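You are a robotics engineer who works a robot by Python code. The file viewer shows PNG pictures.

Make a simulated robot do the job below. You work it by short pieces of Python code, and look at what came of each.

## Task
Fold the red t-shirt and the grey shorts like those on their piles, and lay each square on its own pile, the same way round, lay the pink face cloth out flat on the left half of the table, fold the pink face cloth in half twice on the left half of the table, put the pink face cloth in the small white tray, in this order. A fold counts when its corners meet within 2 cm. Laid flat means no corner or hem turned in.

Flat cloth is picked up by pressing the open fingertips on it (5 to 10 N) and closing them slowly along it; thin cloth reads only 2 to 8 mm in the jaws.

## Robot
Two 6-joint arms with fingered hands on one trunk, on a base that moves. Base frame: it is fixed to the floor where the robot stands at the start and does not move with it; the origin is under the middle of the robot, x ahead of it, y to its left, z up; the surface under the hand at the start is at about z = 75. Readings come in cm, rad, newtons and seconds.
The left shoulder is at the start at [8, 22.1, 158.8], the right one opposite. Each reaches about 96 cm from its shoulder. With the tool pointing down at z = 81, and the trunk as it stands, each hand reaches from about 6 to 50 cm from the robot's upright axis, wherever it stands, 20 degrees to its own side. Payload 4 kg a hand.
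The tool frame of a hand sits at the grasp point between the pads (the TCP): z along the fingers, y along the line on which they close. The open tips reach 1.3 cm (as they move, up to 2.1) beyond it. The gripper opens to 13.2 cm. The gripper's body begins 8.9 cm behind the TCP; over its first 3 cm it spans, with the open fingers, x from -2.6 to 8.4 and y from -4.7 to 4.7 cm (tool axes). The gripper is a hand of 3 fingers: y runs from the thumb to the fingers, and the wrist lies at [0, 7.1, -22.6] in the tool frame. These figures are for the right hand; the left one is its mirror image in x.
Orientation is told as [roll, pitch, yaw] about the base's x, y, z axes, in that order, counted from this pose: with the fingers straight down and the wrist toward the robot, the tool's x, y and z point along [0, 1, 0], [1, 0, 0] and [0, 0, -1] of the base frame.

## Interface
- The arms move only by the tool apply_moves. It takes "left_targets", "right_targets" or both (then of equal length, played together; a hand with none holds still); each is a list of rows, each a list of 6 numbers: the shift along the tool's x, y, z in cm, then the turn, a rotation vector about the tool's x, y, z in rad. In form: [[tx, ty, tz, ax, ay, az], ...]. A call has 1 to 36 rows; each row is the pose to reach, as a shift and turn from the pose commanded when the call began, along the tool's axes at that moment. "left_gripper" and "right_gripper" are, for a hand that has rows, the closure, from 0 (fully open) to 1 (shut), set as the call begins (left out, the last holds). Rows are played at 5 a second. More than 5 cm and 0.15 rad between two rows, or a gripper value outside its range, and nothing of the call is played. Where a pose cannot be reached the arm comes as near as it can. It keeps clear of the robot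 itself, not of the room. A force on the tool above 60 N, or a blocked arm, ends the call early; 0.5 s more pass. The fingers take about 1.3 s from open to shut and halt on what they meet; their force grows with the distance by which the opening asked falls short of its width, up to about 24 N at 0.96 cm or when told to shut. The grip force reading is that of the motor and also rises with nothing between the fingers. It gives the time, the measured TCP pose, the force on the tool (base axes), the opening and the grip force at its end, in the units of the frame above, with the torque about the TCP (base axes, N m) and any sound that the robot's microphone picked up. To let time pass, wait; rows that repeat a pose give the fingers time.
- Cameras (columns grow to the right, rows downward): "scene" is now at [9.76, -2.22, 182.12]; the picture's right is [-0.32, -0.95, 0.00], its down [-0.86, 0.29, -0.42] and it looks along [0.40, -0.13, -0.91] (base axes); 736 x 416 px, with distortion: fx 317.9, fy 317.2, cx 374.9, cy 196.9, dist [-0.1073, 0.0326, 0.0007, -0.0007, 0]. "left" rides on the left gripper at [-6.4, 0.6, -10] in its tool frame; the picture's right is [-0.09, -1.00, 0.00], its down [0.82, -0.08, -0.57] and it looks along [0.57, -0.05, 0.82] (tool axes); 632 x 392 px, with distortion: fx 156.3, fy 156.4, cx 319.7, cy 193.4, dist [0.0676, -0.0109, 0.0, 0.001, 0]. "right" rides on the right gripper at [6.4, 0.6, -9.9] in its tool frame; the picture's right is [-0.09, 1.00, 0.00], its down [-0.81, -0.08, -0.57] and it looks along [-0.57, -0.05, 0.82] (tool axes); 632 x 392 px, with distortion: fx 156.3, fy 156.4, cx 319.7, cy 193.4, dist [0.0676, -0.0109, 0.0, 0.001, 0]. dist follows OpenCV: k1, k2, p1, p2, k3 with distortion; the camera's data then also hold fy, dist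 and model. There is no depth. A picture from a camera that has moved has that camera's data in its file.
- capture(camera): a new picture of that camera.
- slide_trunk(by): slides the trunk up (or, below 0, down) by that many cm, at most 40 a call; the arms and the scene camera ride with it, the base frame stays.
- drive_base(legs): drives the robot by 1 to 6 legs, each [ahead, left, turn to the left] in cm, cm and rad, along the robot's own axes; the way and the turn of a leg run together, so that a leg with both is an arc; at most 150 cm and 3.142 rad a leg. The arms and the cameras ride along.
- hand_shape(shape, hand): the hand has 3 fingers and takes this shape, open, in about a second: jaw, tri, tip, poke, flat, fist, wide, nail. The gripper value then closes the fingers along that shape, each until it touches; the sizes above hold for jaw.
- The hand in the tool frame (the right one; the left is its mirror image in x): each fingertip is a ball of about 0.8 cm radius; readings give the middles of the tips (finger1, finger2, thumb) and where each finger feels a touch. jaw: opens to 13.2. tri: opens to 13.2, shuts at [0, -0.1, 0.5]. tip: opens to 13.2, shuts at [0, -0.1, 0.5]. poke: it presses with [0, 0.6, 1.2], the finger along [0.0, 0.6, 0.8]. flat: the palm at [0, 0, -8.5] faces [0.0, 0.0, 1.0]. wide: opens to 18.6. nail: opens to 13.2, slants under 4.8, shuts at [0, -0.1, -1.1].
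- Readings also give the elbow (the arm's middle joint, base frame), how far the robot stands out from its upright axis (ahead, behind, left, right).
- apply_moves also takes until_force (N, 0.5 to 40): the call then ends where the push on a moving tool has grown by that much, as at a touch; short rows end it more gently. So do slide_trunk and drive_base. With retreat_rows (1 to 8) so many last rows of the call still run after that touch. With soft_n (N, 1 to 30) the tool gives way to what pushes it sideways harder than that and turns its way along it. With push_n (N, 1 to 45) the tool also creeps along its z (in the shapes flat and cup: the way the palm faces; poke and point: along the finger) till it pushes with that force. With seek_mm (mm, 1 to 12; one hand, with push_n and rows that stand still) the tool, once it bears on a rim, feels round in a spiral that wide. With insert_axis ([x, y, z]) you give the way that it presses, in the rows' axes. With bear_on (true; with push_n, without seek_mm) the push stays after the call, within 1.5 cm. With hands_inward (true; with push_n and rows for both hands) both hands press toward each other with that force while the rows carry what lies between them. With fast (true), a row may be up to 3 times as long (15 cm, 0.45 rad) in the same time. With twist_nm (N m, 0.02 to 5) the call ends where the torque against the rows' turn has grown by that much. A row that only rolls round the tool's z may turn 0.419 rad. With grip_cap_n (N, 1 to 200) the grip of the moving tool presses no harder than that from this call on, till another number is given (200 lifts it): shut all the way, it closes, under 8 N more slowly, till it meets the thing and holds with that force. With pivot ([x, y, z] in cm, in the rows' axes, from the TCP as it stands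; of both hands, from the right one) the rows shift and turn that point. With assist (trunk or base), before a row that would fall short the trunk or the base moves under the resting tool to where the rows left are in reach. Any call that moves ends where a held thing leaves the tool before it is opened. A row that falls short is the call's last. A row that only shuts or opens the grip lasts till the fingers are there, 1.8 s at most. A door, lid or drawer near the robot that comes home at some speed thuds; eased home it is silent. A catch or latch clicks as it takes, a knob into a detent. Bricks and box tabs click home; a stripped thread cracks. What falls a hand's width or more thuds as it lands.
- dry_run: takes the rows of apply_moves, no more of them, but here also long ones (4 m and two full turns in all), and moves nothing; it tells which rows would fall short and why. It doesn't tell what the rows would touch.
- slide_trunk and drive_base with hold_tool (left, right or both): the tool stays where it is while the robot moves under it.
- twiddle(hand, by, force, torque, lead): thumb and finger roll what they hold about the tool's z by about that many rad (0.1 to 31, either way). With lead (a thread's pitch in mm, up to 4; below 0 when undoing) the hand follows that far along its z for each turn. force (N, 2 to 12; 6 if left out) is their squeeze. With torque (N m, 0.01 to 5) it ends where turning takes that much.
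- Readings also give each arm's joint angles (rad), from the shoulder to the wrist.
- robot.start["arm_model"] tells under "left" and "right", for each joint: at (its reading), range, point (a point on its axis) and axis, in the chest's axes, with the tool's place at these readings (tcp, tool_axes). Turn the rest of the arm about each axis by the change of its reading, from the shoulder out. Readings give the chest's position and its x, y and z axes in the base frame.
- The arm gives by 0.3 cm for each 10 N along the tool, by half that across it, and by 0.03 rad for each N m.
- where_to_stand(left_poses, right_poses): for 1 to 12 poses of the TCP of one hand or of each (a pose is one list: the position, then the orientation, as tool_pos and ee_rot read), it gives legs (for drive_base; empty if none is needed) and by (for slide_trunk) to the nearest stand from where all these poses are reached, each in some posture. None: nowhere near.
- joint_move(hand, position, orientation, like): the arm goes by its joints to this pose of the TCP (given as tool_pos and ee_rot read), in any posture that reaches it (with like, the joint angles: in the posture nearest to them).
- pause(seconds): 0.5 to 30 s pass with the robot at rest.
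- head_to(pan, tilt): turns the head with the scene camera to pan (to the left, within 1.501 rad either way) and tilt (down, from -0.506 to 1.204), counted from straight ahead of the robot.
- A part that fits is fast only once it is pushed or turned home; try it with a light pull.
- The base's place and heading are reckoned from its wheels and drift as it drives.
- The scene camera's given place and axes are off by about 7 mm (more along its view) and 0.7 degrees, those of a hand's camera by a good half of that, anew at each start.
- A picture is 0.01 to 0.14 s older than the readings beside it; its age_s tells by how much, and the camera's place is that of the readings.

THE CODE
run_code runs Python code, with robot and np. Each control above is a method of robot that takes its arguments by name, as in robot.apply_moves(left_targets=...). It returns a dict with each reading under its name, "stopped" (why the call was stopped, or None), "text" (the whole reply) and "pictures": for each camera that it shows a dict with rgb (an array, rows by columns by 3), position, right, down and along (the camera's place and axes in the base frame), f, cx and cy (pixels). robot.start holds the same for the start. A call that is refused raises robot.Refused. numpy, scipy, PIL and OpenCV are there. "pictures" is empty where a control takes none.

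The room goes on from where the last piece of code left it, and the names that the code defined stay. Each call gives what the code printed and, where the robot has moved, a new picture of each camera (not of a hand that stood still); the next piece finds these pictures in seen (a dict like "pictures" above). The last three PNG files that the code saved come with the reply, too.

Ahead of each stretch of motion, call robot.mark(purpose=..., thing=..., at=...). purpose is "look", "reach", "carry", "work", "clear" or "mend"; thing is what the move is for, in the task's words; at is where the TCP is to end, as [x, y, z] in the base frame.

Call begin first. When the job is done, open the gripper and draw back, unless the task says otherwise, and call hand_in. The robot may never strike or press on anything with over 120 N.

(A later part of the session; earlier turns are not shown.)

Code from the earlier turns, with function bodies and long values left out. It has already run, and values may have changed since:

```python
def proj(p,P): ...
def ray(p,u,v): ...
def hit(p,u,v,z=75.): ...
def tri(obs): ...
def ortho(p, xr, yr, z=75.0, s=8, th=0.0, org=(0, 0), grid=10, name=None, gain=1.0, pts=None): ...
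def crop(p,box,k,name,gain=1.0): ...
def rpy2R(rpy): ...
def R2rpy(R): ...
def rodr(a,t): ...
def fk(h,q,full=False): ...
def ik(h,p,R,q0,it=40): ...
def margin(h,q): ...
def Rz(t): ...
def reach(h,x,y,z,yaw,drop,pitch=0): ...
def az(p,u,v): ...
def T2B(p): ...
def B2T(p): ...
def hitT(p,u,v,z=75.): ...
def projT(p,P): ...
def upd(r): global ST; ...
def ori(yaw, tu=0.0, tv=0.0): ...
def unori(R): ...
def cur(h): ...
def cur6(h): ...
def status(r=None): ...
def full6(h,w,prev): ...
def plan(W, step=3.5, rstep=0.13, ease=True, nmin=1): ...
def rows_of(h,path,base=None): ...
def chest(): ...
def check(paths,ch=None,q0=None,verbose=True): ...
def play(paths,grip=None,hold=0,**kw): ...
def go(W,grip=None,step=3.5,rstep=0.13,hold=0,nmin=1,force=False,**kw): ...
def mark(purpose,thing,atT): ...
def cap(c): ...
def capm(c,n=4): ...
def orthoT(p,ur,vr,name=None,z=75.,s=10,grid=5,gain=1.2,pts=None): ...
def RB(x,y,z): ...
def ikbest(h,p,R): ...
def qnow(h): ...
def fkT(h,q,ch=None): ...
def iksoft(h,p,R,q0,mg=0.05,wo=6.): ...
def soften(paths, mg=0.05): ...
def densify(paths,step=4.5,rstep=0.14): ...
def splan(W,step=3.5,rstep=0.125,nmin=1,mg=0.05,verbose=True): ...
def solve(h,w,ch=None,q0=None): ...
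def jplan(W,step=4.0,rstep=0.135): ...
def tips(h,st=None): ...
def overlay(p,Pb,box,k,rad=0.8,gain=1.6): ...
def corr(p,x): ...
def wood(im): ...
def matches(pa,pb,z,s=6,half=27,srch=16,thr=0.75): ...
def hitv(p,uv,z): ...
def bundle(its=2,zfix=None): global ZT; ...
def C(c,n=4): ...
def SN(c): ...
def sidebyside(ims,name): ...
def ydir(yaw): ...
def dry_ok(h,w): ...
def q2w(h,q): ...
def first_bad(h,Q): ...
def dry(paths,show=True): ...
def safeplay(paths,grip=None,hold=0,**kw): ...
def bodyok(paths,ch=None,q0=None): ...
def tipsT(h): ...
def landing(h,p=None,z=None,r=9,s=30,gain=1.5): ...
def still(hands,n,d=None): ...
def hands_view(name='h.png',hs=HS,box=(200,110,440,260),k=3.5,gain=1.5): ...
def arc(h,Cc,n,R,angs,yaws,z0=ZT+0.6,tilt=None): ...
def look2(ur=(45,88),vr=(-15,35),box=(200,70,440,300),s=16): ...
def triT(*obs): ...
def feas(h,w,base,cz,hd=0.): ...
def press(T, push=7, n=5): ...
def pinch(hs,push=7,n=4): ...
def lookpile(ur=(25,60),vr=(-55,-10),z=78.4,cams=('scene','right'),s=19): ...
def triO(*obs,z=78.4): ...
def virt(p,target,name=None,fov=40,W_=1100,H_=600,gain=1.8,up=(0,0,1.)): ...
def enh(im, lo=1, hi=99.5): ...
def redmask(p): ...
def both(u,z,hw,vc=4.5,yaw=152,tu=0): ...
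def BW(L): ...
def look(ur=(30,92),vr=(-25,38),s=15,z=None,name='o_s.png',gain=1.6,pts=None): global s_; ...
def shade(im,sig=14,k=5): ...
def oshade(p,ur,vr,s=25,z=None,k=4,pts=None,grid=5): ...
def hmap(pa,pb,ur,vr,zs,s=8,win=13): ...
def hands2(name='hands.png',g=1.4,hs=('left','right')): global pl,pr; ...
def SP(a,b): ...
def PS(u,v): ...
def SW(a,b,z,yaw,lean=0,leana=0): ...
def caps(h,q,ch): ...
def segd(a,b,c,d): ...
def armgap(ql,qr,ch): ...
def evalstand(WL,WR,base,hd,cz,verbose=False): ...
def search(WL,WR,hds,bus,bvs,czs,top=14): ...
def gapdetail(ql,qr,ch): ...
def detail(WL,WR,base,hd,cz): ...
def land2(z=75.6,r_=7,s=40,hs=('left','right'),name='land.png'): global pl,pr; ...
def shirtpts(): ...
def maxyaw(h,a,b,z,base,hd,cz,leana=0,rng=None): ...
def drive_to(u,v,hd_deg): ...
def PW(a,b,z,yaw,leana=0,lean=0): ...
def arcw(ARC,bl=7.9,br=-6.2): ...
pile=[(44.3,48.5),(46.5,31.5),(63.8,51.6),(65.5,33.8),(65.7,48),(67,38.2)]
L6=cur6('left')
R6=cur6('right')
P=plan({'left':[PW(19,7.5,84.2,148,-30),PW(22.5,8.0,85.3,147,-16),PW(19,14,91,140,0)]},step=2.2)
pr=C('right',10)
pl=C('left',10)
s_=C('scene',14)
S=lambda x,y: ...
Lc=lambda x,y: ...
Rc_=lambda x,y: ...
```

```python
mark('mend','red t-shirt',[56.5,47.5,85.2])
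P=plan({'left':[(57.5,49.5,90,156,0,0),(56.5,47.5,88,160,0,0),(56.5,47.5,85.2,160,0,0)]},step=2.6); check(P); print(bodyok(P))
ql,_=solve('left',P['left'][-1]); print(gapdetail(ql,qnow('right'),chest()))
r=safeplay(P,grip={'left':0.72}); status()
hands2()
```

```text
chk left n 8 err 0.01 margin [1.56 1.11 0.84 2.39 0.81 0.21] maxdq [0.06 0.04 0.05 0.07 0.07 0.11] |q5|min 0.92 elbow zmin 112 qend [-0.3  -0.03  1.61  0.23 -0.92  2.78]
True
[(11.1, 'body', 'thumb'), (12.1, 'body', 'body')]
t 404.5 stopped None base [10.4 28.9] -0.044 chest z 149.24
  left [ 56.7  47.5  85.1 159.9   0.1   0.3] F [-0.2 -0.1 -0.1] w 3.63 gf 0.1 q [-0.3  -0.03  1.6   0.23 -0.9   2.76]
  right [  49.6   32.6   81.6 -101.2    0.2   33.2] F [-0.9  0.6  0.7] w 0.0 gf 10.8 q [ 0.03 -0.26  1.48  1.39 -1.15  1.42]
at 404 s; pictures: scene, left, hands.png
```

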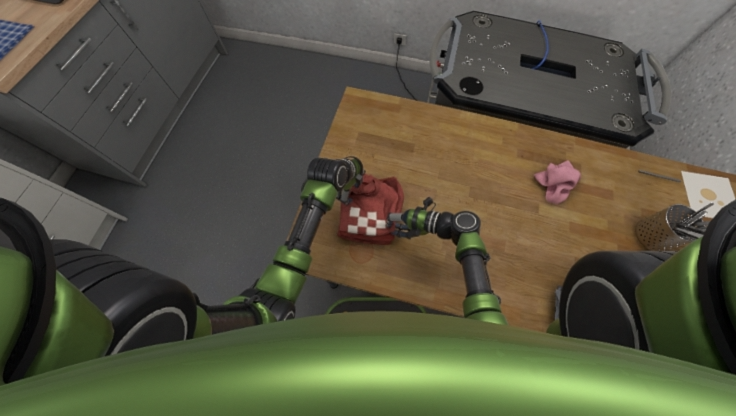

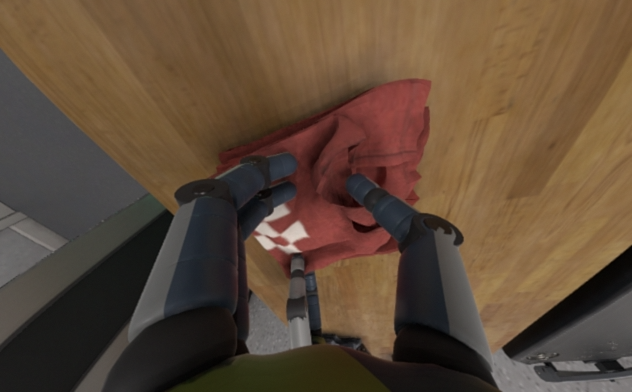

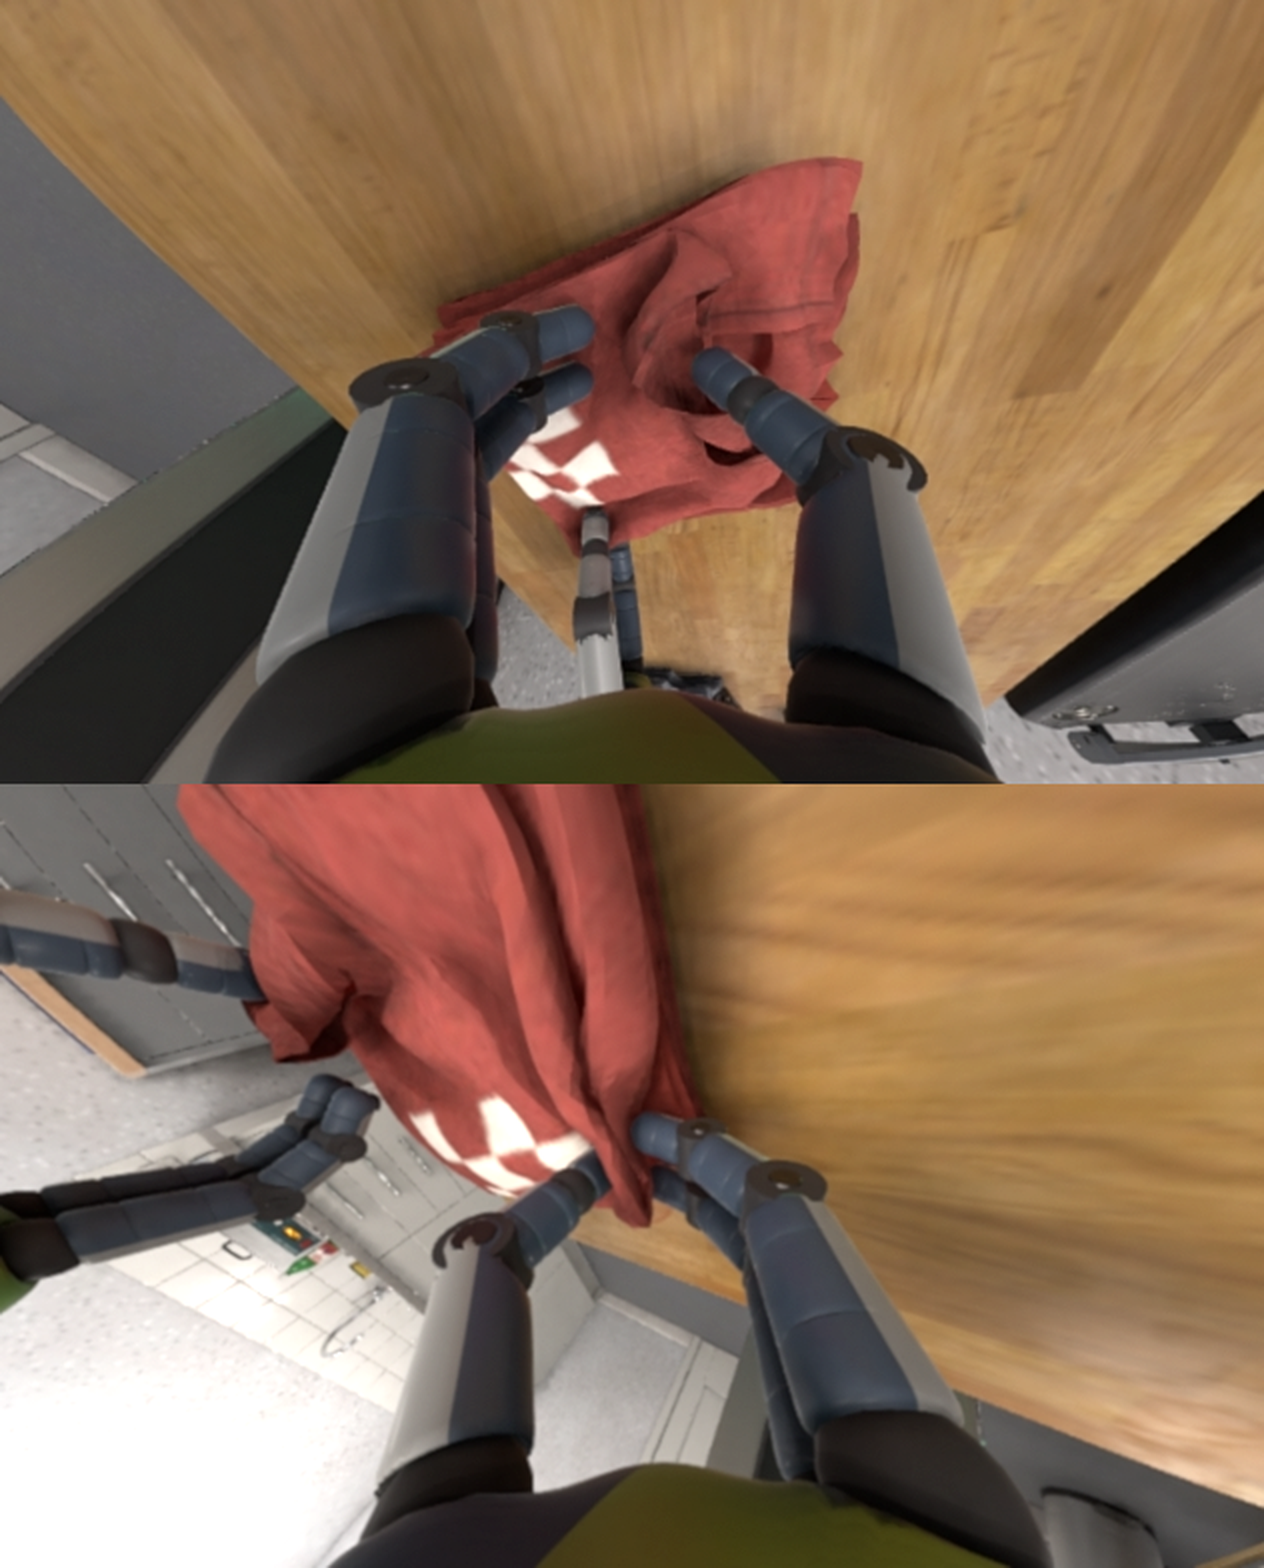

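```python
r=upd(robot.apply_moves(**still(['left'],3),left_gripper=1.0,grip_cap_n=7))
mark('work','red t-shirt',[63,48.5,83.5])
P=plan({'left':[(59,47.9,85.6,160,-4,0),(61.5,48.3,84.8,160,-12,0),(63.2,48.6,83.6,160,-22,0)]},step=1.6); check(P)
r=safeplay(P,grip={'left':1.0},grip_cap_n=200); status()
hands2(); look((35,75),(20,62),24,z=81,pts=pile)
```

```text
chk left n 7 err 0.02 margin [1.57 1.14 0.93 2.62 0.88 0.22] maxdq [0.01 0.1  0.16 0.   0.05 0.01] |q5|min 0.90 elbow zmin 112 qend [-0.27  0.44  0.96  0.24 -1.12  2.79]
t 408.5 stopped None base [10.4 28.9] -0.044 chest z 149.29
  left [ 63.1  48.7  83.7 160.3 -22.3  -0.5] F [-0.1  0.1 -0.4] w 0.01 gf 24.1 q [-0.26  0.43  0.97  0.25 -1.13  2.78]
  right [  49.5   32.6   81.6 -101.2    0.2   33.2] F [-0.1 -0.   0.5] w 0.0 gf 10.5 q [ 0.03 -0.26  1.48  1.39 -1.15  1.42]
at 411 s; pictures: scene, left, hands.png, o_s.png
```

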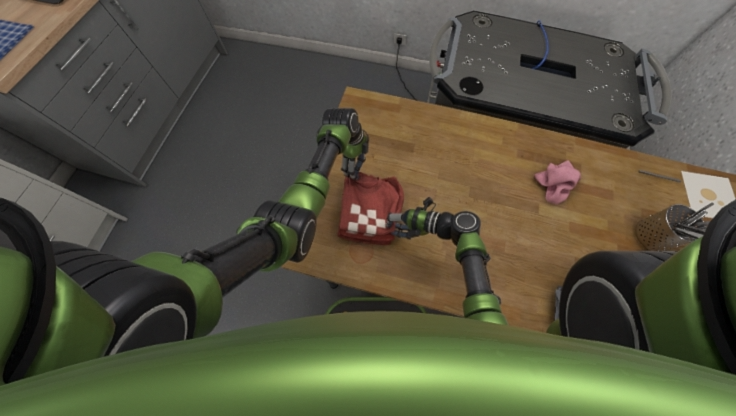

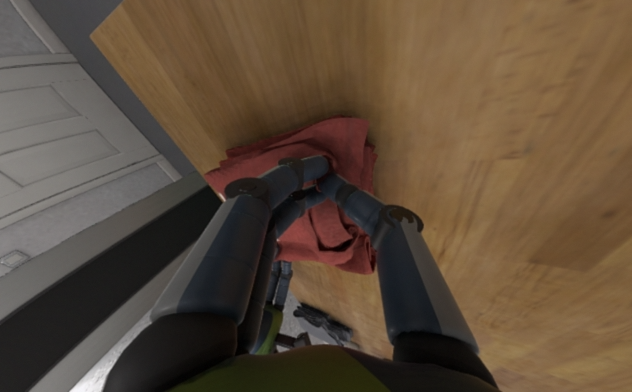

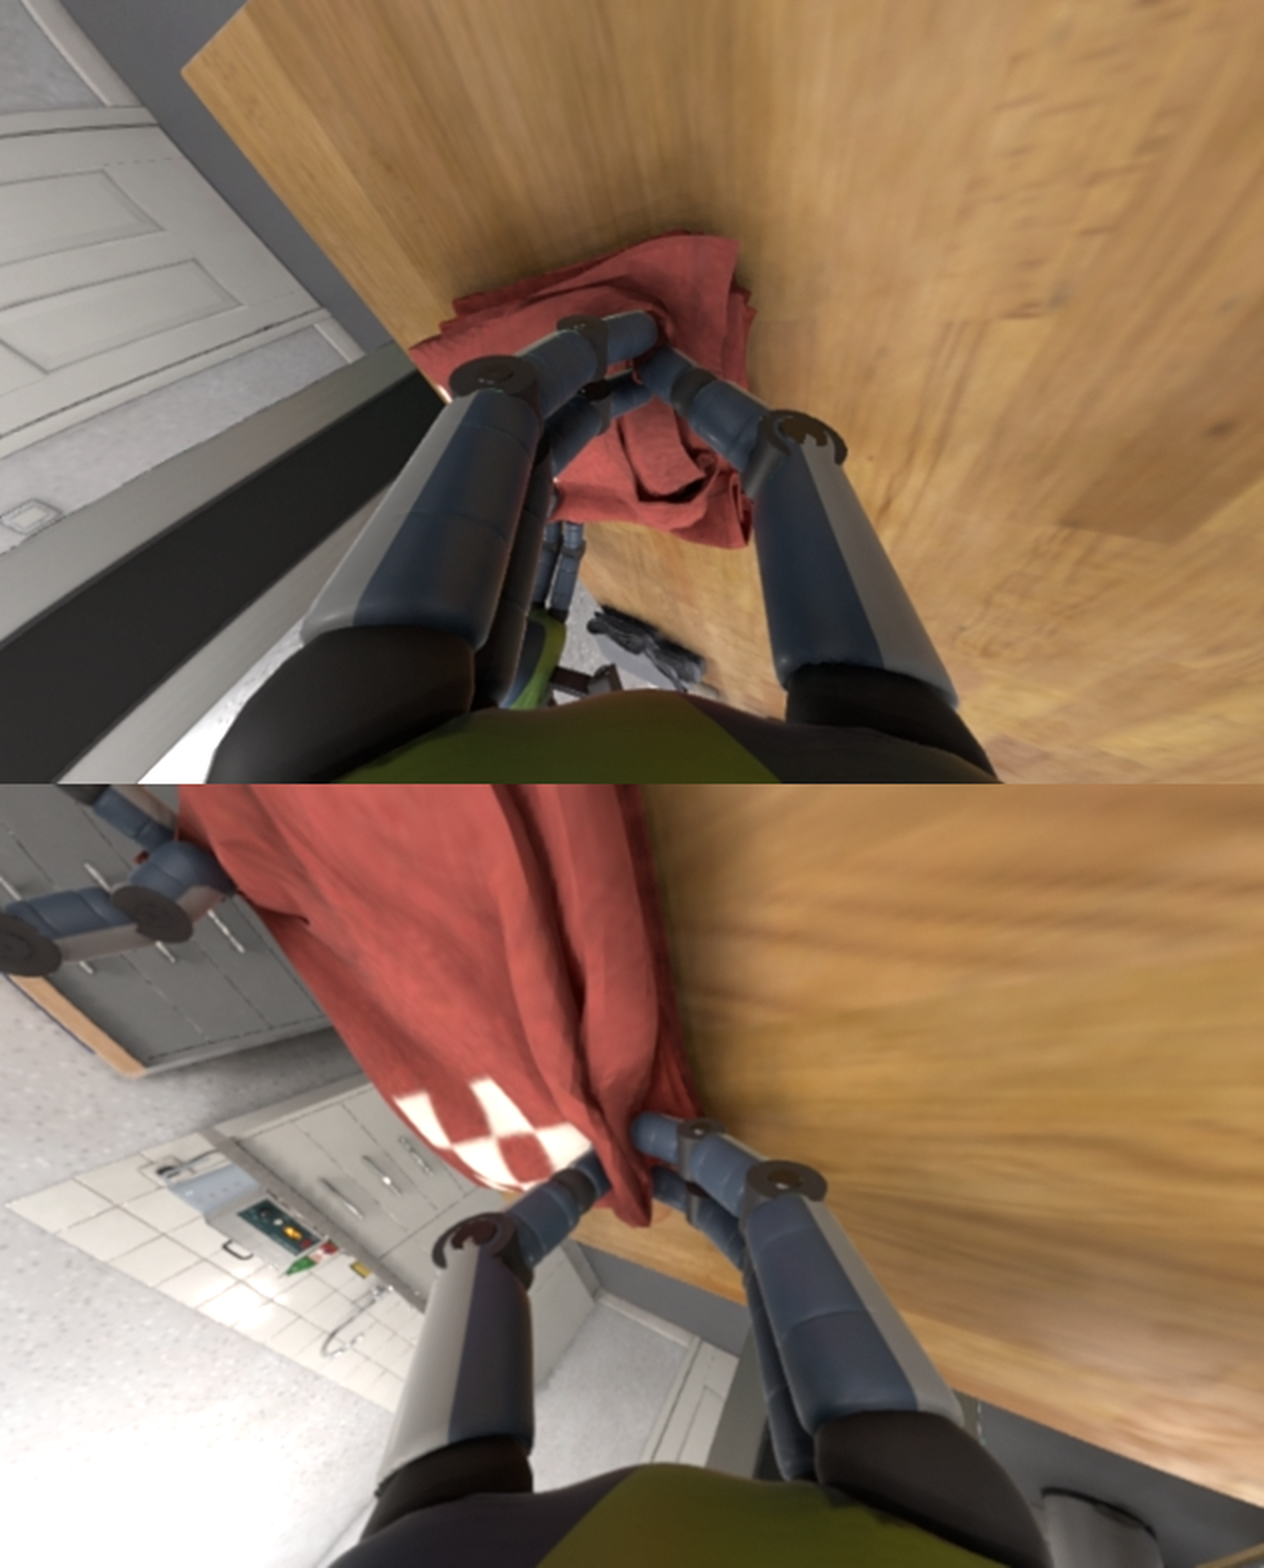

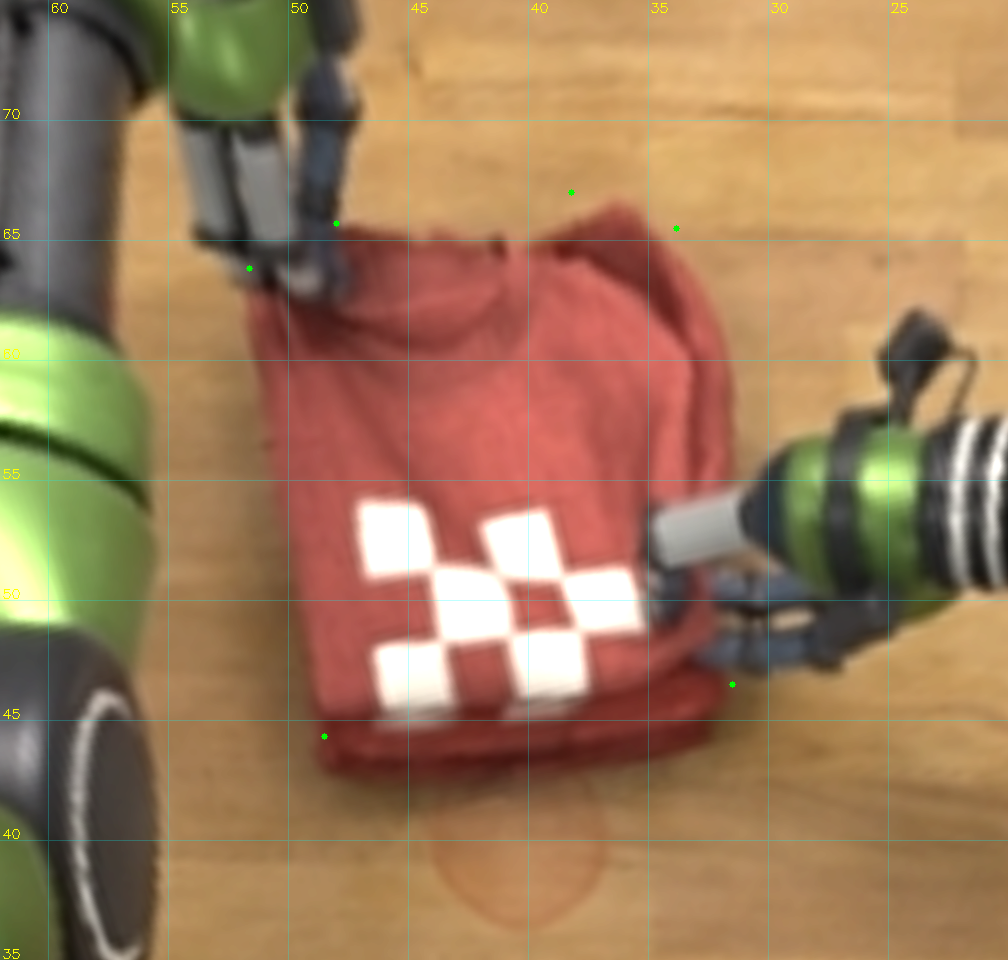

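```python
status()
print(cur6('left'), cur6('right'))
import inspect
look((35,80),(20,65),16,z=81.5)
hands2()
```

```text
t 408.5 stopped None base [10.4 28.9] -0.044 chest z 149.29
  left [ 63.1  48.7  83.7 160.3 -22.3  -0.5] F [-0.1  0.1 -0.4] w 0.01 gf 24.1 q [-0.26  0.43  0.97  0.25 -1.13  2.78]
  right [  49.5   32.6   81.6 -101.2    0.2   33.2] F [-0.1 -0.   0.5] w 0.0 gf 10.5 q [ 0.03 -0.26  1.48  1.39 -1.15  1.42]
[ 63.07345243  48.7336516   83.67       160.30009091 -22.28942413  -0.51186734] [  49.54387436   32.57016753   81.64       -101.18755846    0.17666009   33.21568642]
at 412 s; pictures: o_s.png, hands.png
```

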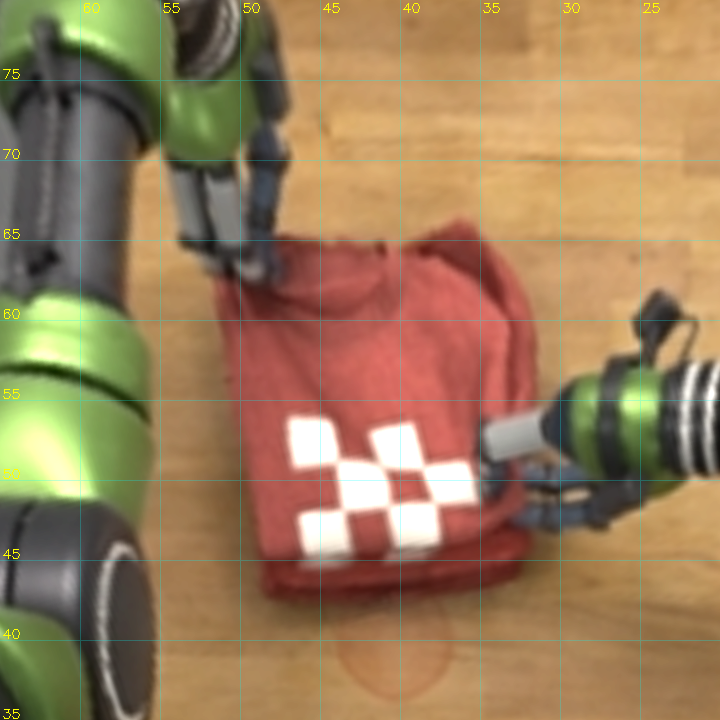

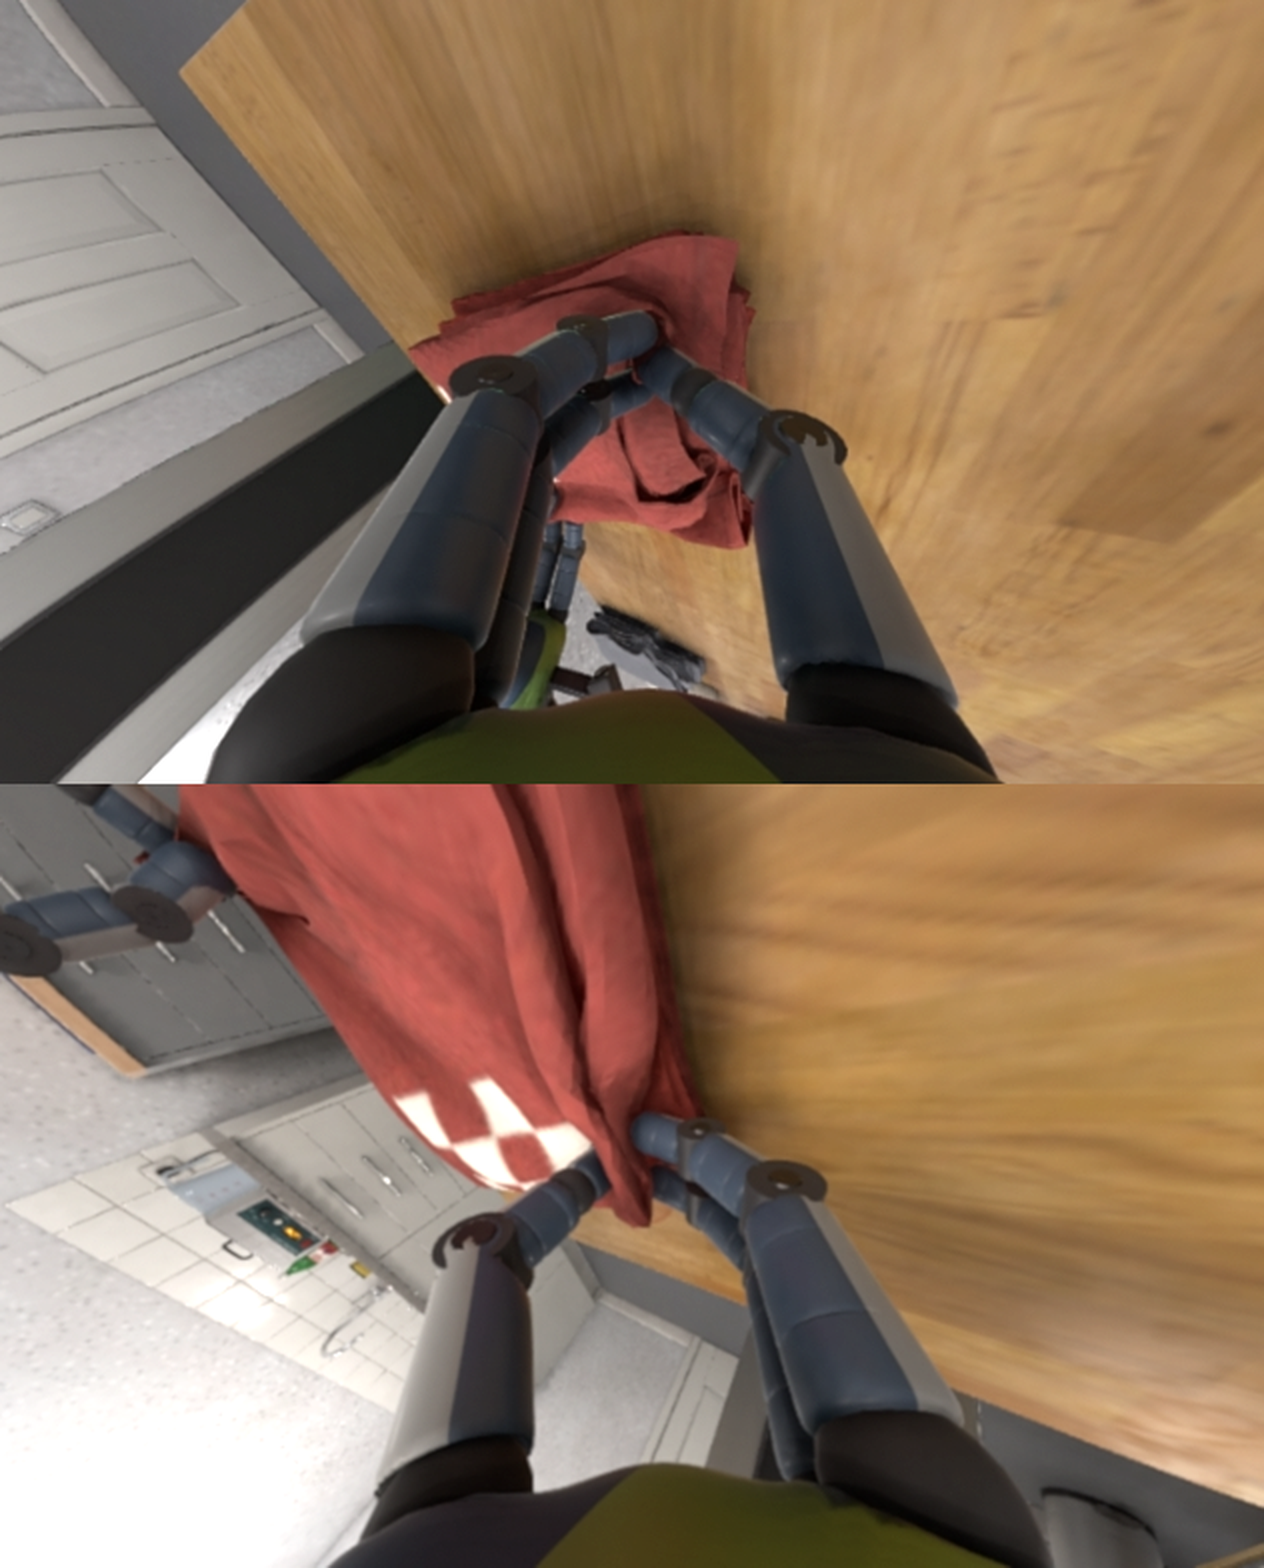

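```python
mark('carry','red t-shirt',[64.2,49.3,82.7])
P=plan({'left':[[64.2,49.3,82.7,160,-24,0]]},step=0.6)
print(check(P))
r=safeplay(P)
status()
mark('clear','red t-shirt',[68,51,92])
r=upd(robot.apply_moves(left_targets=[[0]*6]*2,left_gripper=0.82))
P=plan({'left':[[65.0,49.5,85,160,-24,0],[67,52,93,150,-15,0]]},step=2.0)
print(check(P))
r=safeplay(P)
status()
look((35,80),(20,65),16,z=81.5)
hands2()
```

```text
chk left n 5 err 0.01 margin [1.61 1.59 0.76 2.61 0.88 0.22] maxdq [0.   0.03 0.05 0.   0.02 0.01] |q5|min 1.08 elbow zmin 117 qend [-0.25  0.52  0.79  0.25 -1.08  2.76]
{'left': (array([[-0.258     ,  0.429     ,  0.969     ,  0.248     , -1.126     ,  2.784     ],
       [-0.25982154,  0.44286637,  0.94984011,  0.24577876, -1.12608766,  2.78493937],
       [-0.25768543,  0.46526708,  0.90538847,  0.24673639, -1.1133422 ,  2.77732959],
       [-0.2555989 ,  0.48881291,  0.85850011,  0.24784838, -1.09928114,  2.76940499],
       [-0.25355067,  0.5140688 ,  0.80796947,  0.24922116, -1.08332994,  2.76097689],
       [-0.25294398,  0.52183449,  0.79239349,  0.24966591, -1.0782867 ,  2.75838745]]), 0.006288129018565163)}
t 413.6 stopped None base [10.4 28.9] -0.044 chest z 149.29
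  left [ 64.1  49.1  82.7 160.1 -23.8   0.3] F [-1.1 -0.6 -0.2] w 0.01 gf 23.8 q [-0.26  0.52  0.79  0.24 -1.07  2.76]
  right [  49.6   32.6   81.6 -101.2    0.2   33.2] F [-0.4  0.7  0.7] w 0.0 gf 10.6 q [ 0.03 -0.26  1.48  1.39 -1.15  1.42]
 chk left n 8 err 0.01 margin [1.61 1.59 0.78 2.5  0.66 0.23] maxdq [0.02 0.02 0.08 0.03 0.05 0.06] |q5|min 1.07 elbow zmin 117 qend [-0.18  0.44  1.23  0.36 -1.34  2.58]
{'left': (array([[-0.255     ,  0.518     ,  0.794     ,  0.243     , -1.07      ,  2.761     ],
       [-0.25506544,  0.5198249 ,  0.81586759,  0.24203186, -1.09725154,  2.76730259],
       [-0.249783  ,  0.52201669,  0.85710044,  0.24238895, -1.14196933,  2.77292583],
       [-0.24323814,  0.51786033,  0.91424834,  0.24417891, -1.19096378,  2.77061848],
       [-0.23312088,  0.505477  ,  0.98444976,  0.25804792, -1.23569832,  2.74736343],
       [-0.21961917,  0.48736818,  1.06277281,  0.28236084, -1.27552762,  2.70647819],
       [-0.20291587,  0.46556231,  1.14508337,  0.31555269, -1.31057301,  2.6508165 ],
       [-0.18838527,  0.4477069 ,  1.20749369,  0.34537141, -1.33411382,  2.60085026],
       [-0.18220865,  0.44014849,  1.23273466,  0.35811387, -1.34303305,  2.57917786]]), 0.008317270530554484)}
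t 416.9 stopped None base [10.4 28.9] -0.044 chest z 149.29
  left [ 67.3  51.9  93.1 150.  -15.1  -0.2] F [0.7 0.  0.3] w 2.5 gf 0.1 q [-0.18  0.44  1.23  0.36 -1.34  2.57]
  right [  49.6   32.6   81.6 -101.2    0.2   33.2] F [ 1.  -0.5  0.3] w 0.0 gf 11.1 q [ 0.03 -0.26  1.48  1.39 -1.15  1.42]
at 417 s; pictures: scene, left, o_s.png, hands.png
```

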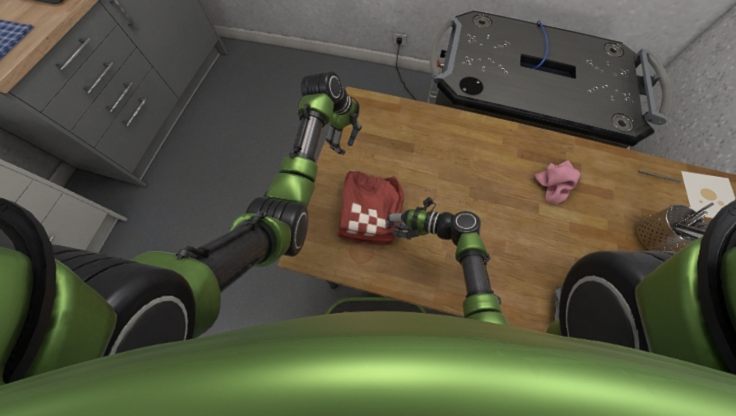

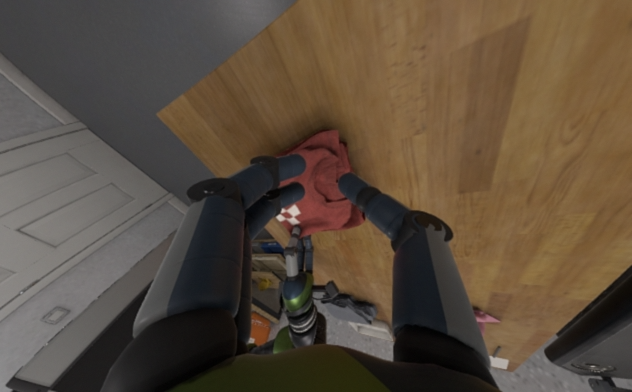

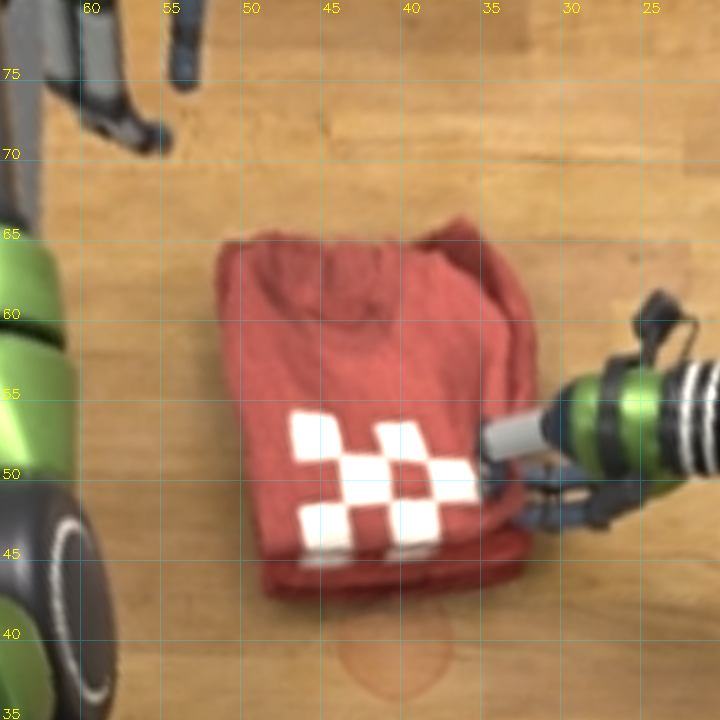

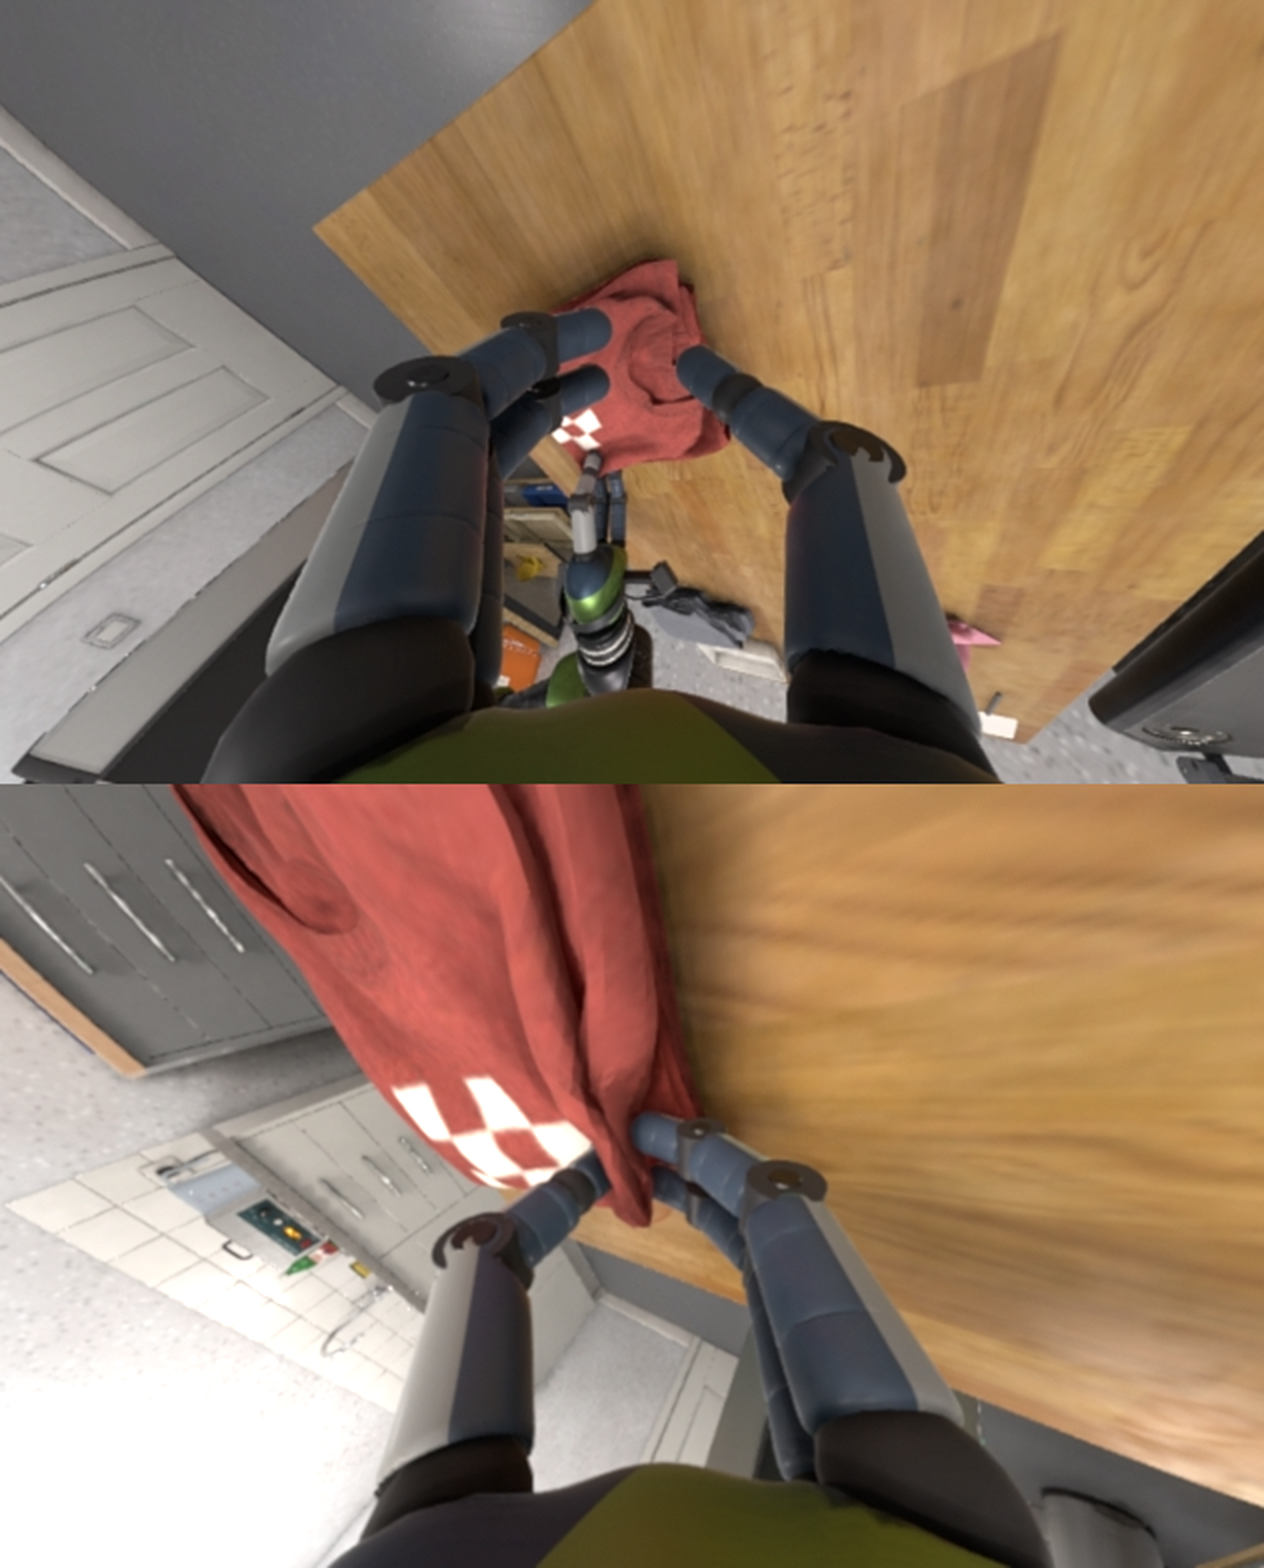

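```python
virt(pl,[60,42,81.5],'v1.png',fov=50,W_=1000,H_=800)
virt(pr,[57,35,81.5],'v2.png',fov=70,W_=1100,H_=700)
print(tipsT('right'))
```

```text
[[50.62595859 32.46353586 80.76121674]
 [48.32431929 32.69160389 80.99815866]
 [49.84606903 34.1274068  82.14678729]]
at 417 s; pictures: v1.png, v2.png
```

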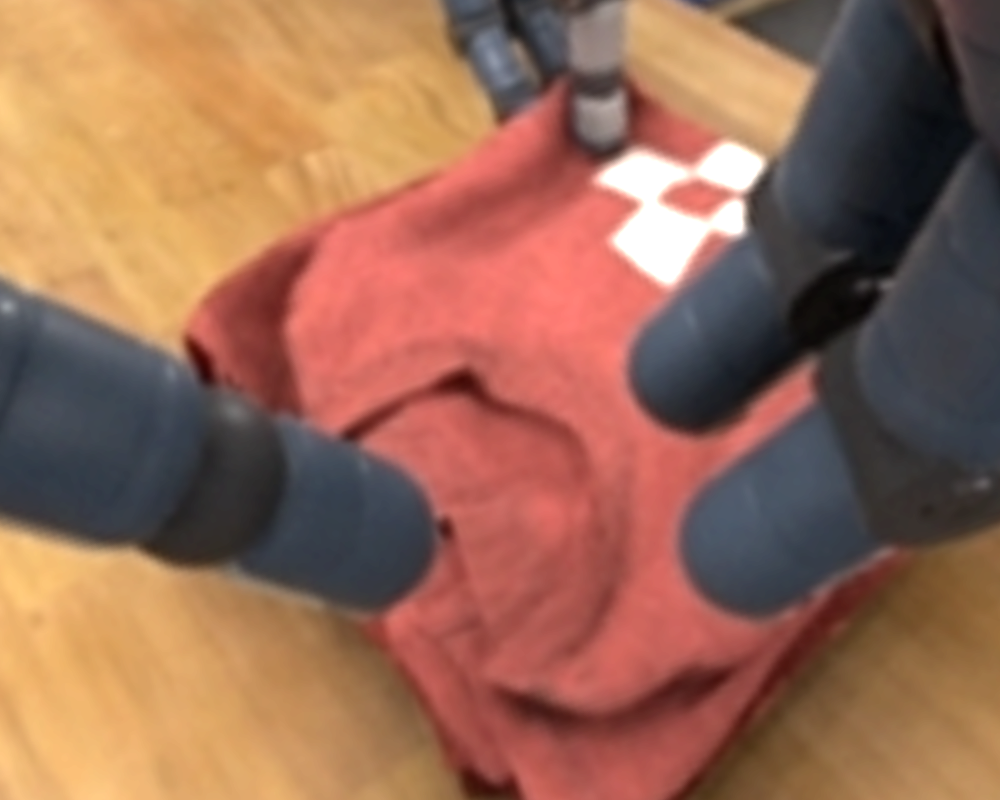

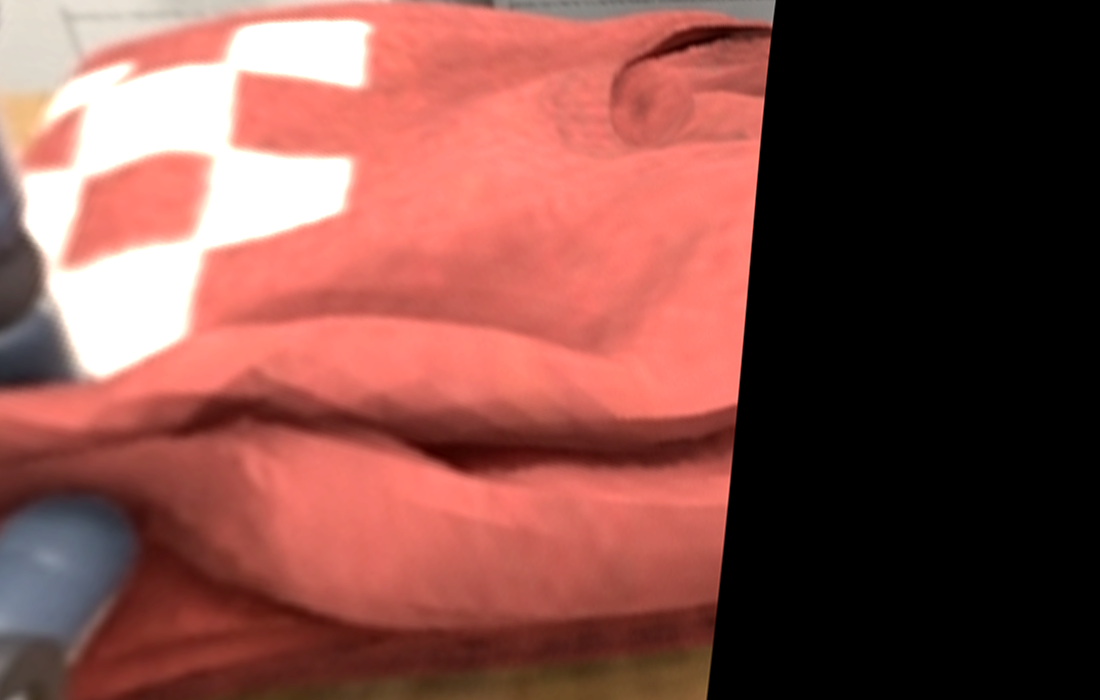

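```python
mark('clear','red t-shirt',[54,27,92])
r=upd(robot.apply_moves(right_targets=[[0]*6]*2,right_gripper=0.8))
P=plan({'right':[[49.3,30.3,82.6,-101,0,33],[49.5,28,86,-101,0,30],[56,28,92,-90,0,20]]},step=2.0)
print(check(P)['right'][1])
r=safeplay(P)
status()
look((35,80),(20,65),16,z=81.5)
hands2()
```

```text
chk right n 10 err 0.01 margin [1.68 0.82 0.74 1.49 0.5  1.28] maxdq [0.06 0.05 0.08 0.05 0.06 0.07] |q5|min 1.15 elbow zmin 112 qend [ 0.11 -0.15  1.82  1.04 -1.5   1.72]
0.006717276377798768
t 420.7 stopped None base [10.4 28.9] -0.044 chest z 149.29
  left [ 67.2  51.9  93.1 150.1 -15.1  -0.1] F [-0.   0.5 -1. ] w 2.5 gf 0.1 q [-0.18  0.44  1.23  0.36 -1.34  2.58]
  right [ 55.8  28.   91.7 -89.9   0.2  19.9] F [ 0.2  0.2 -0.3] w 2.72 gf 0.1 q [ 0.1  -0.16  1.82  1.03 -1.49  1.71]
at 421 s; pictures: scene, right, o_s.png, hands.png
```

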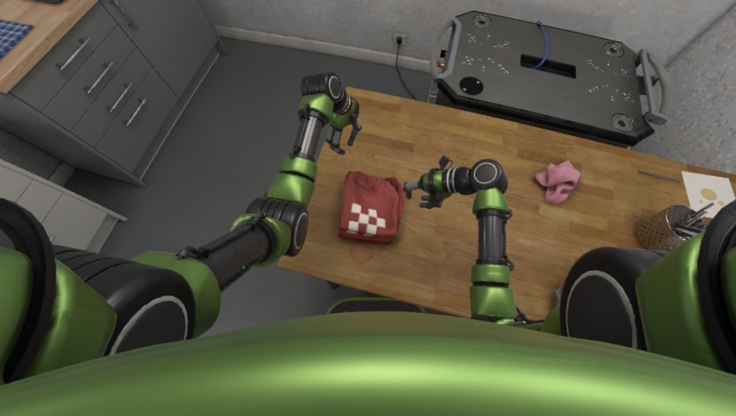

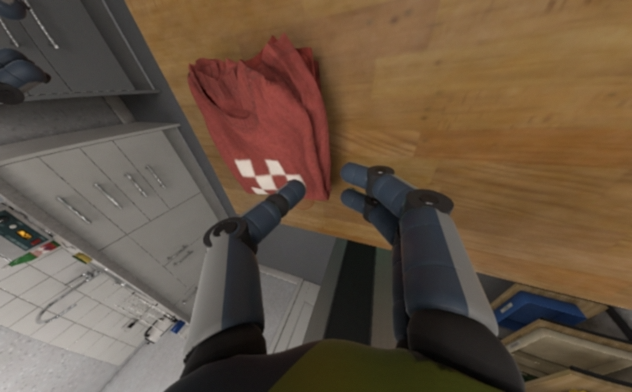

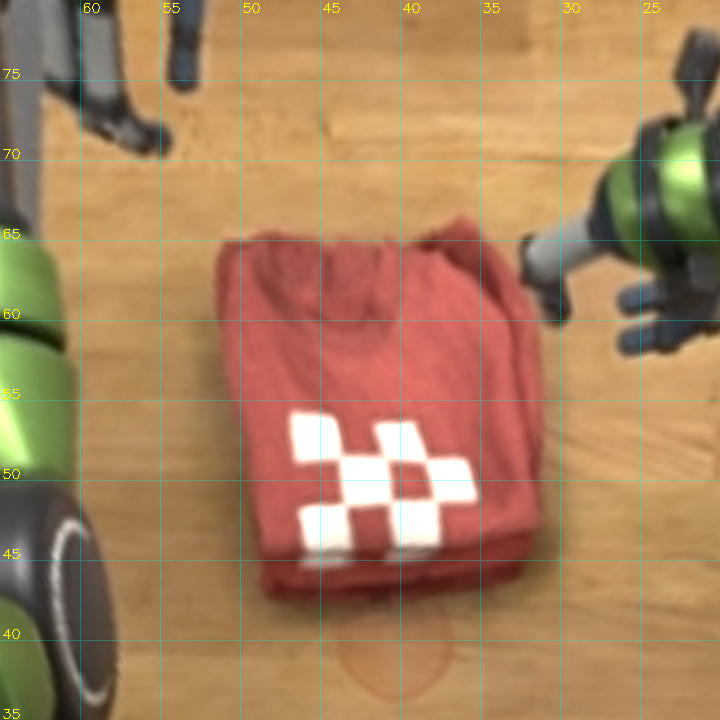

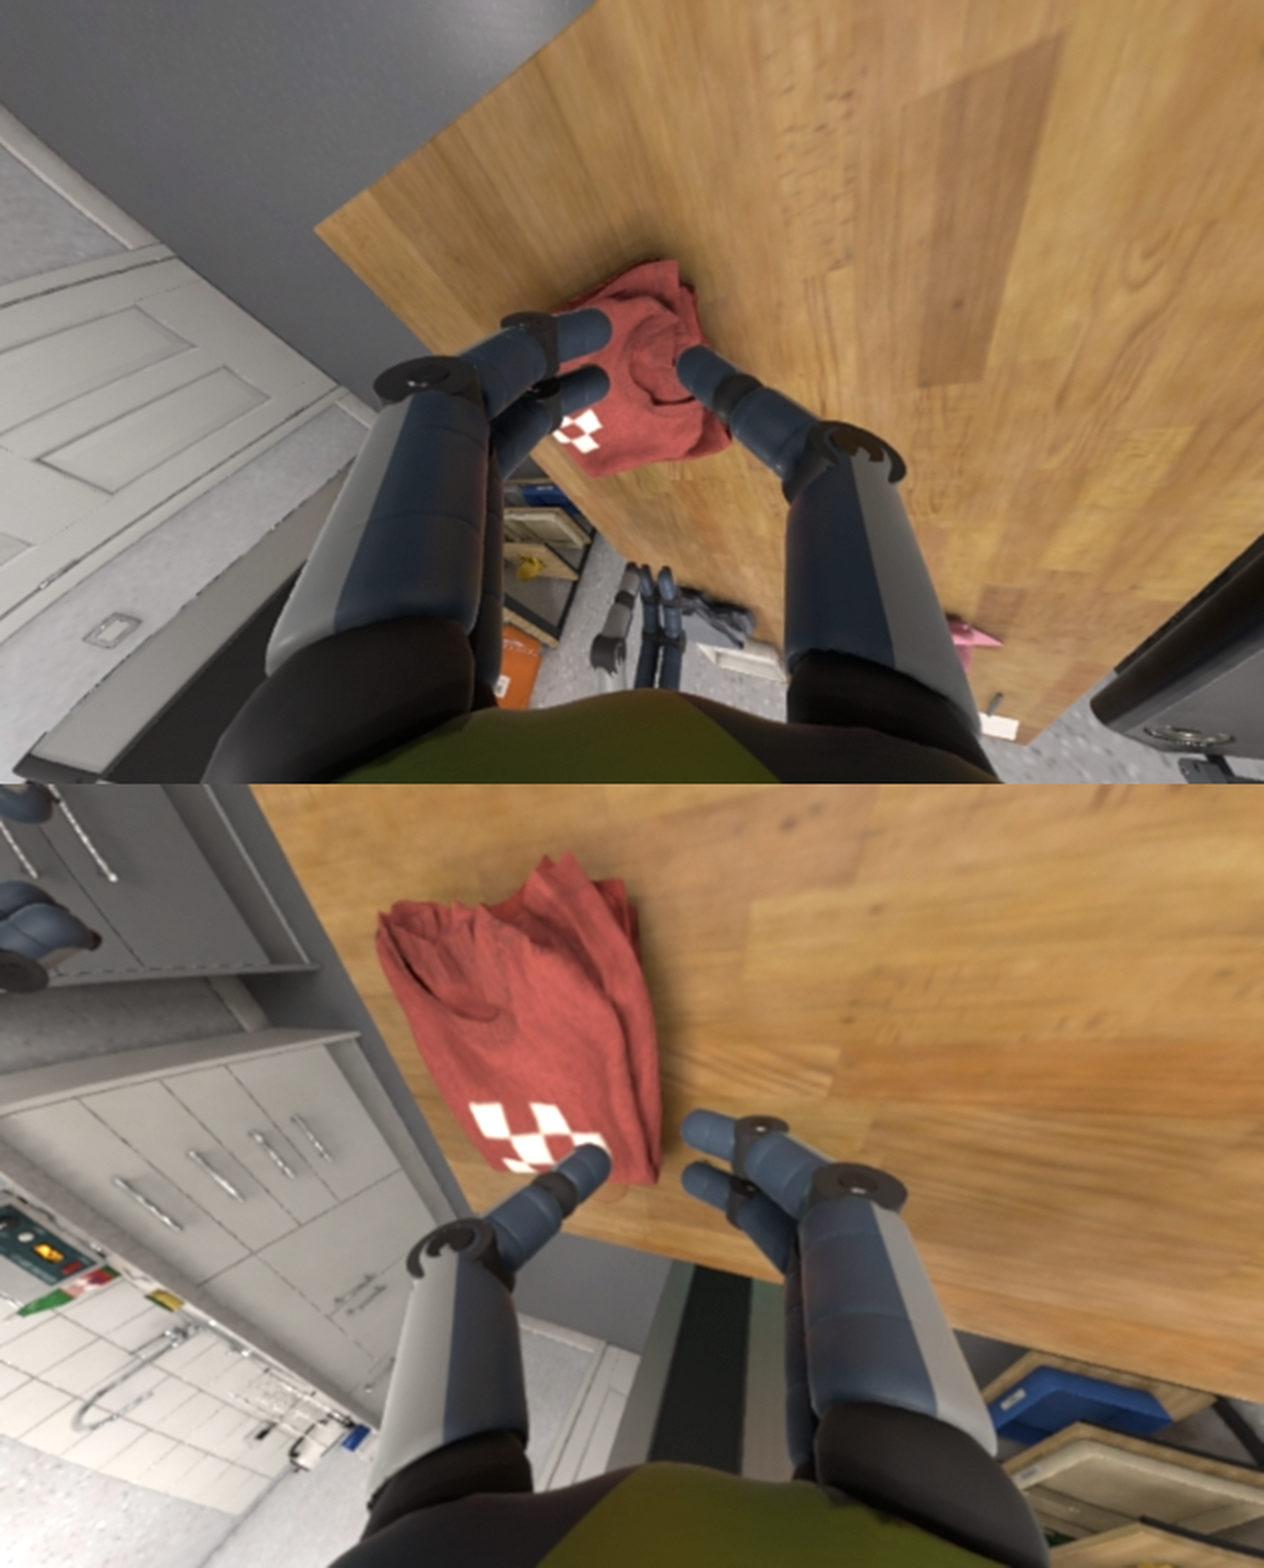

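```python
virt(pr,[60,39,81.5],'v2.png',fov=70,W_=1100,H_=900)
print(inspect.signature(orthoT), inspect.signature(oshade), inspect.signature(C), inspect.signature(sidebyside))
```

```text
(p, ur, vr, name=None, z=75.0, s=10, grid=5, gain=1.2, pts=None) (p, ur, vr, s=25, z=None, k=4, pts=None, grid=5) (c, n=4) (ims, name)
at 421 s; pictures: v2.png
```

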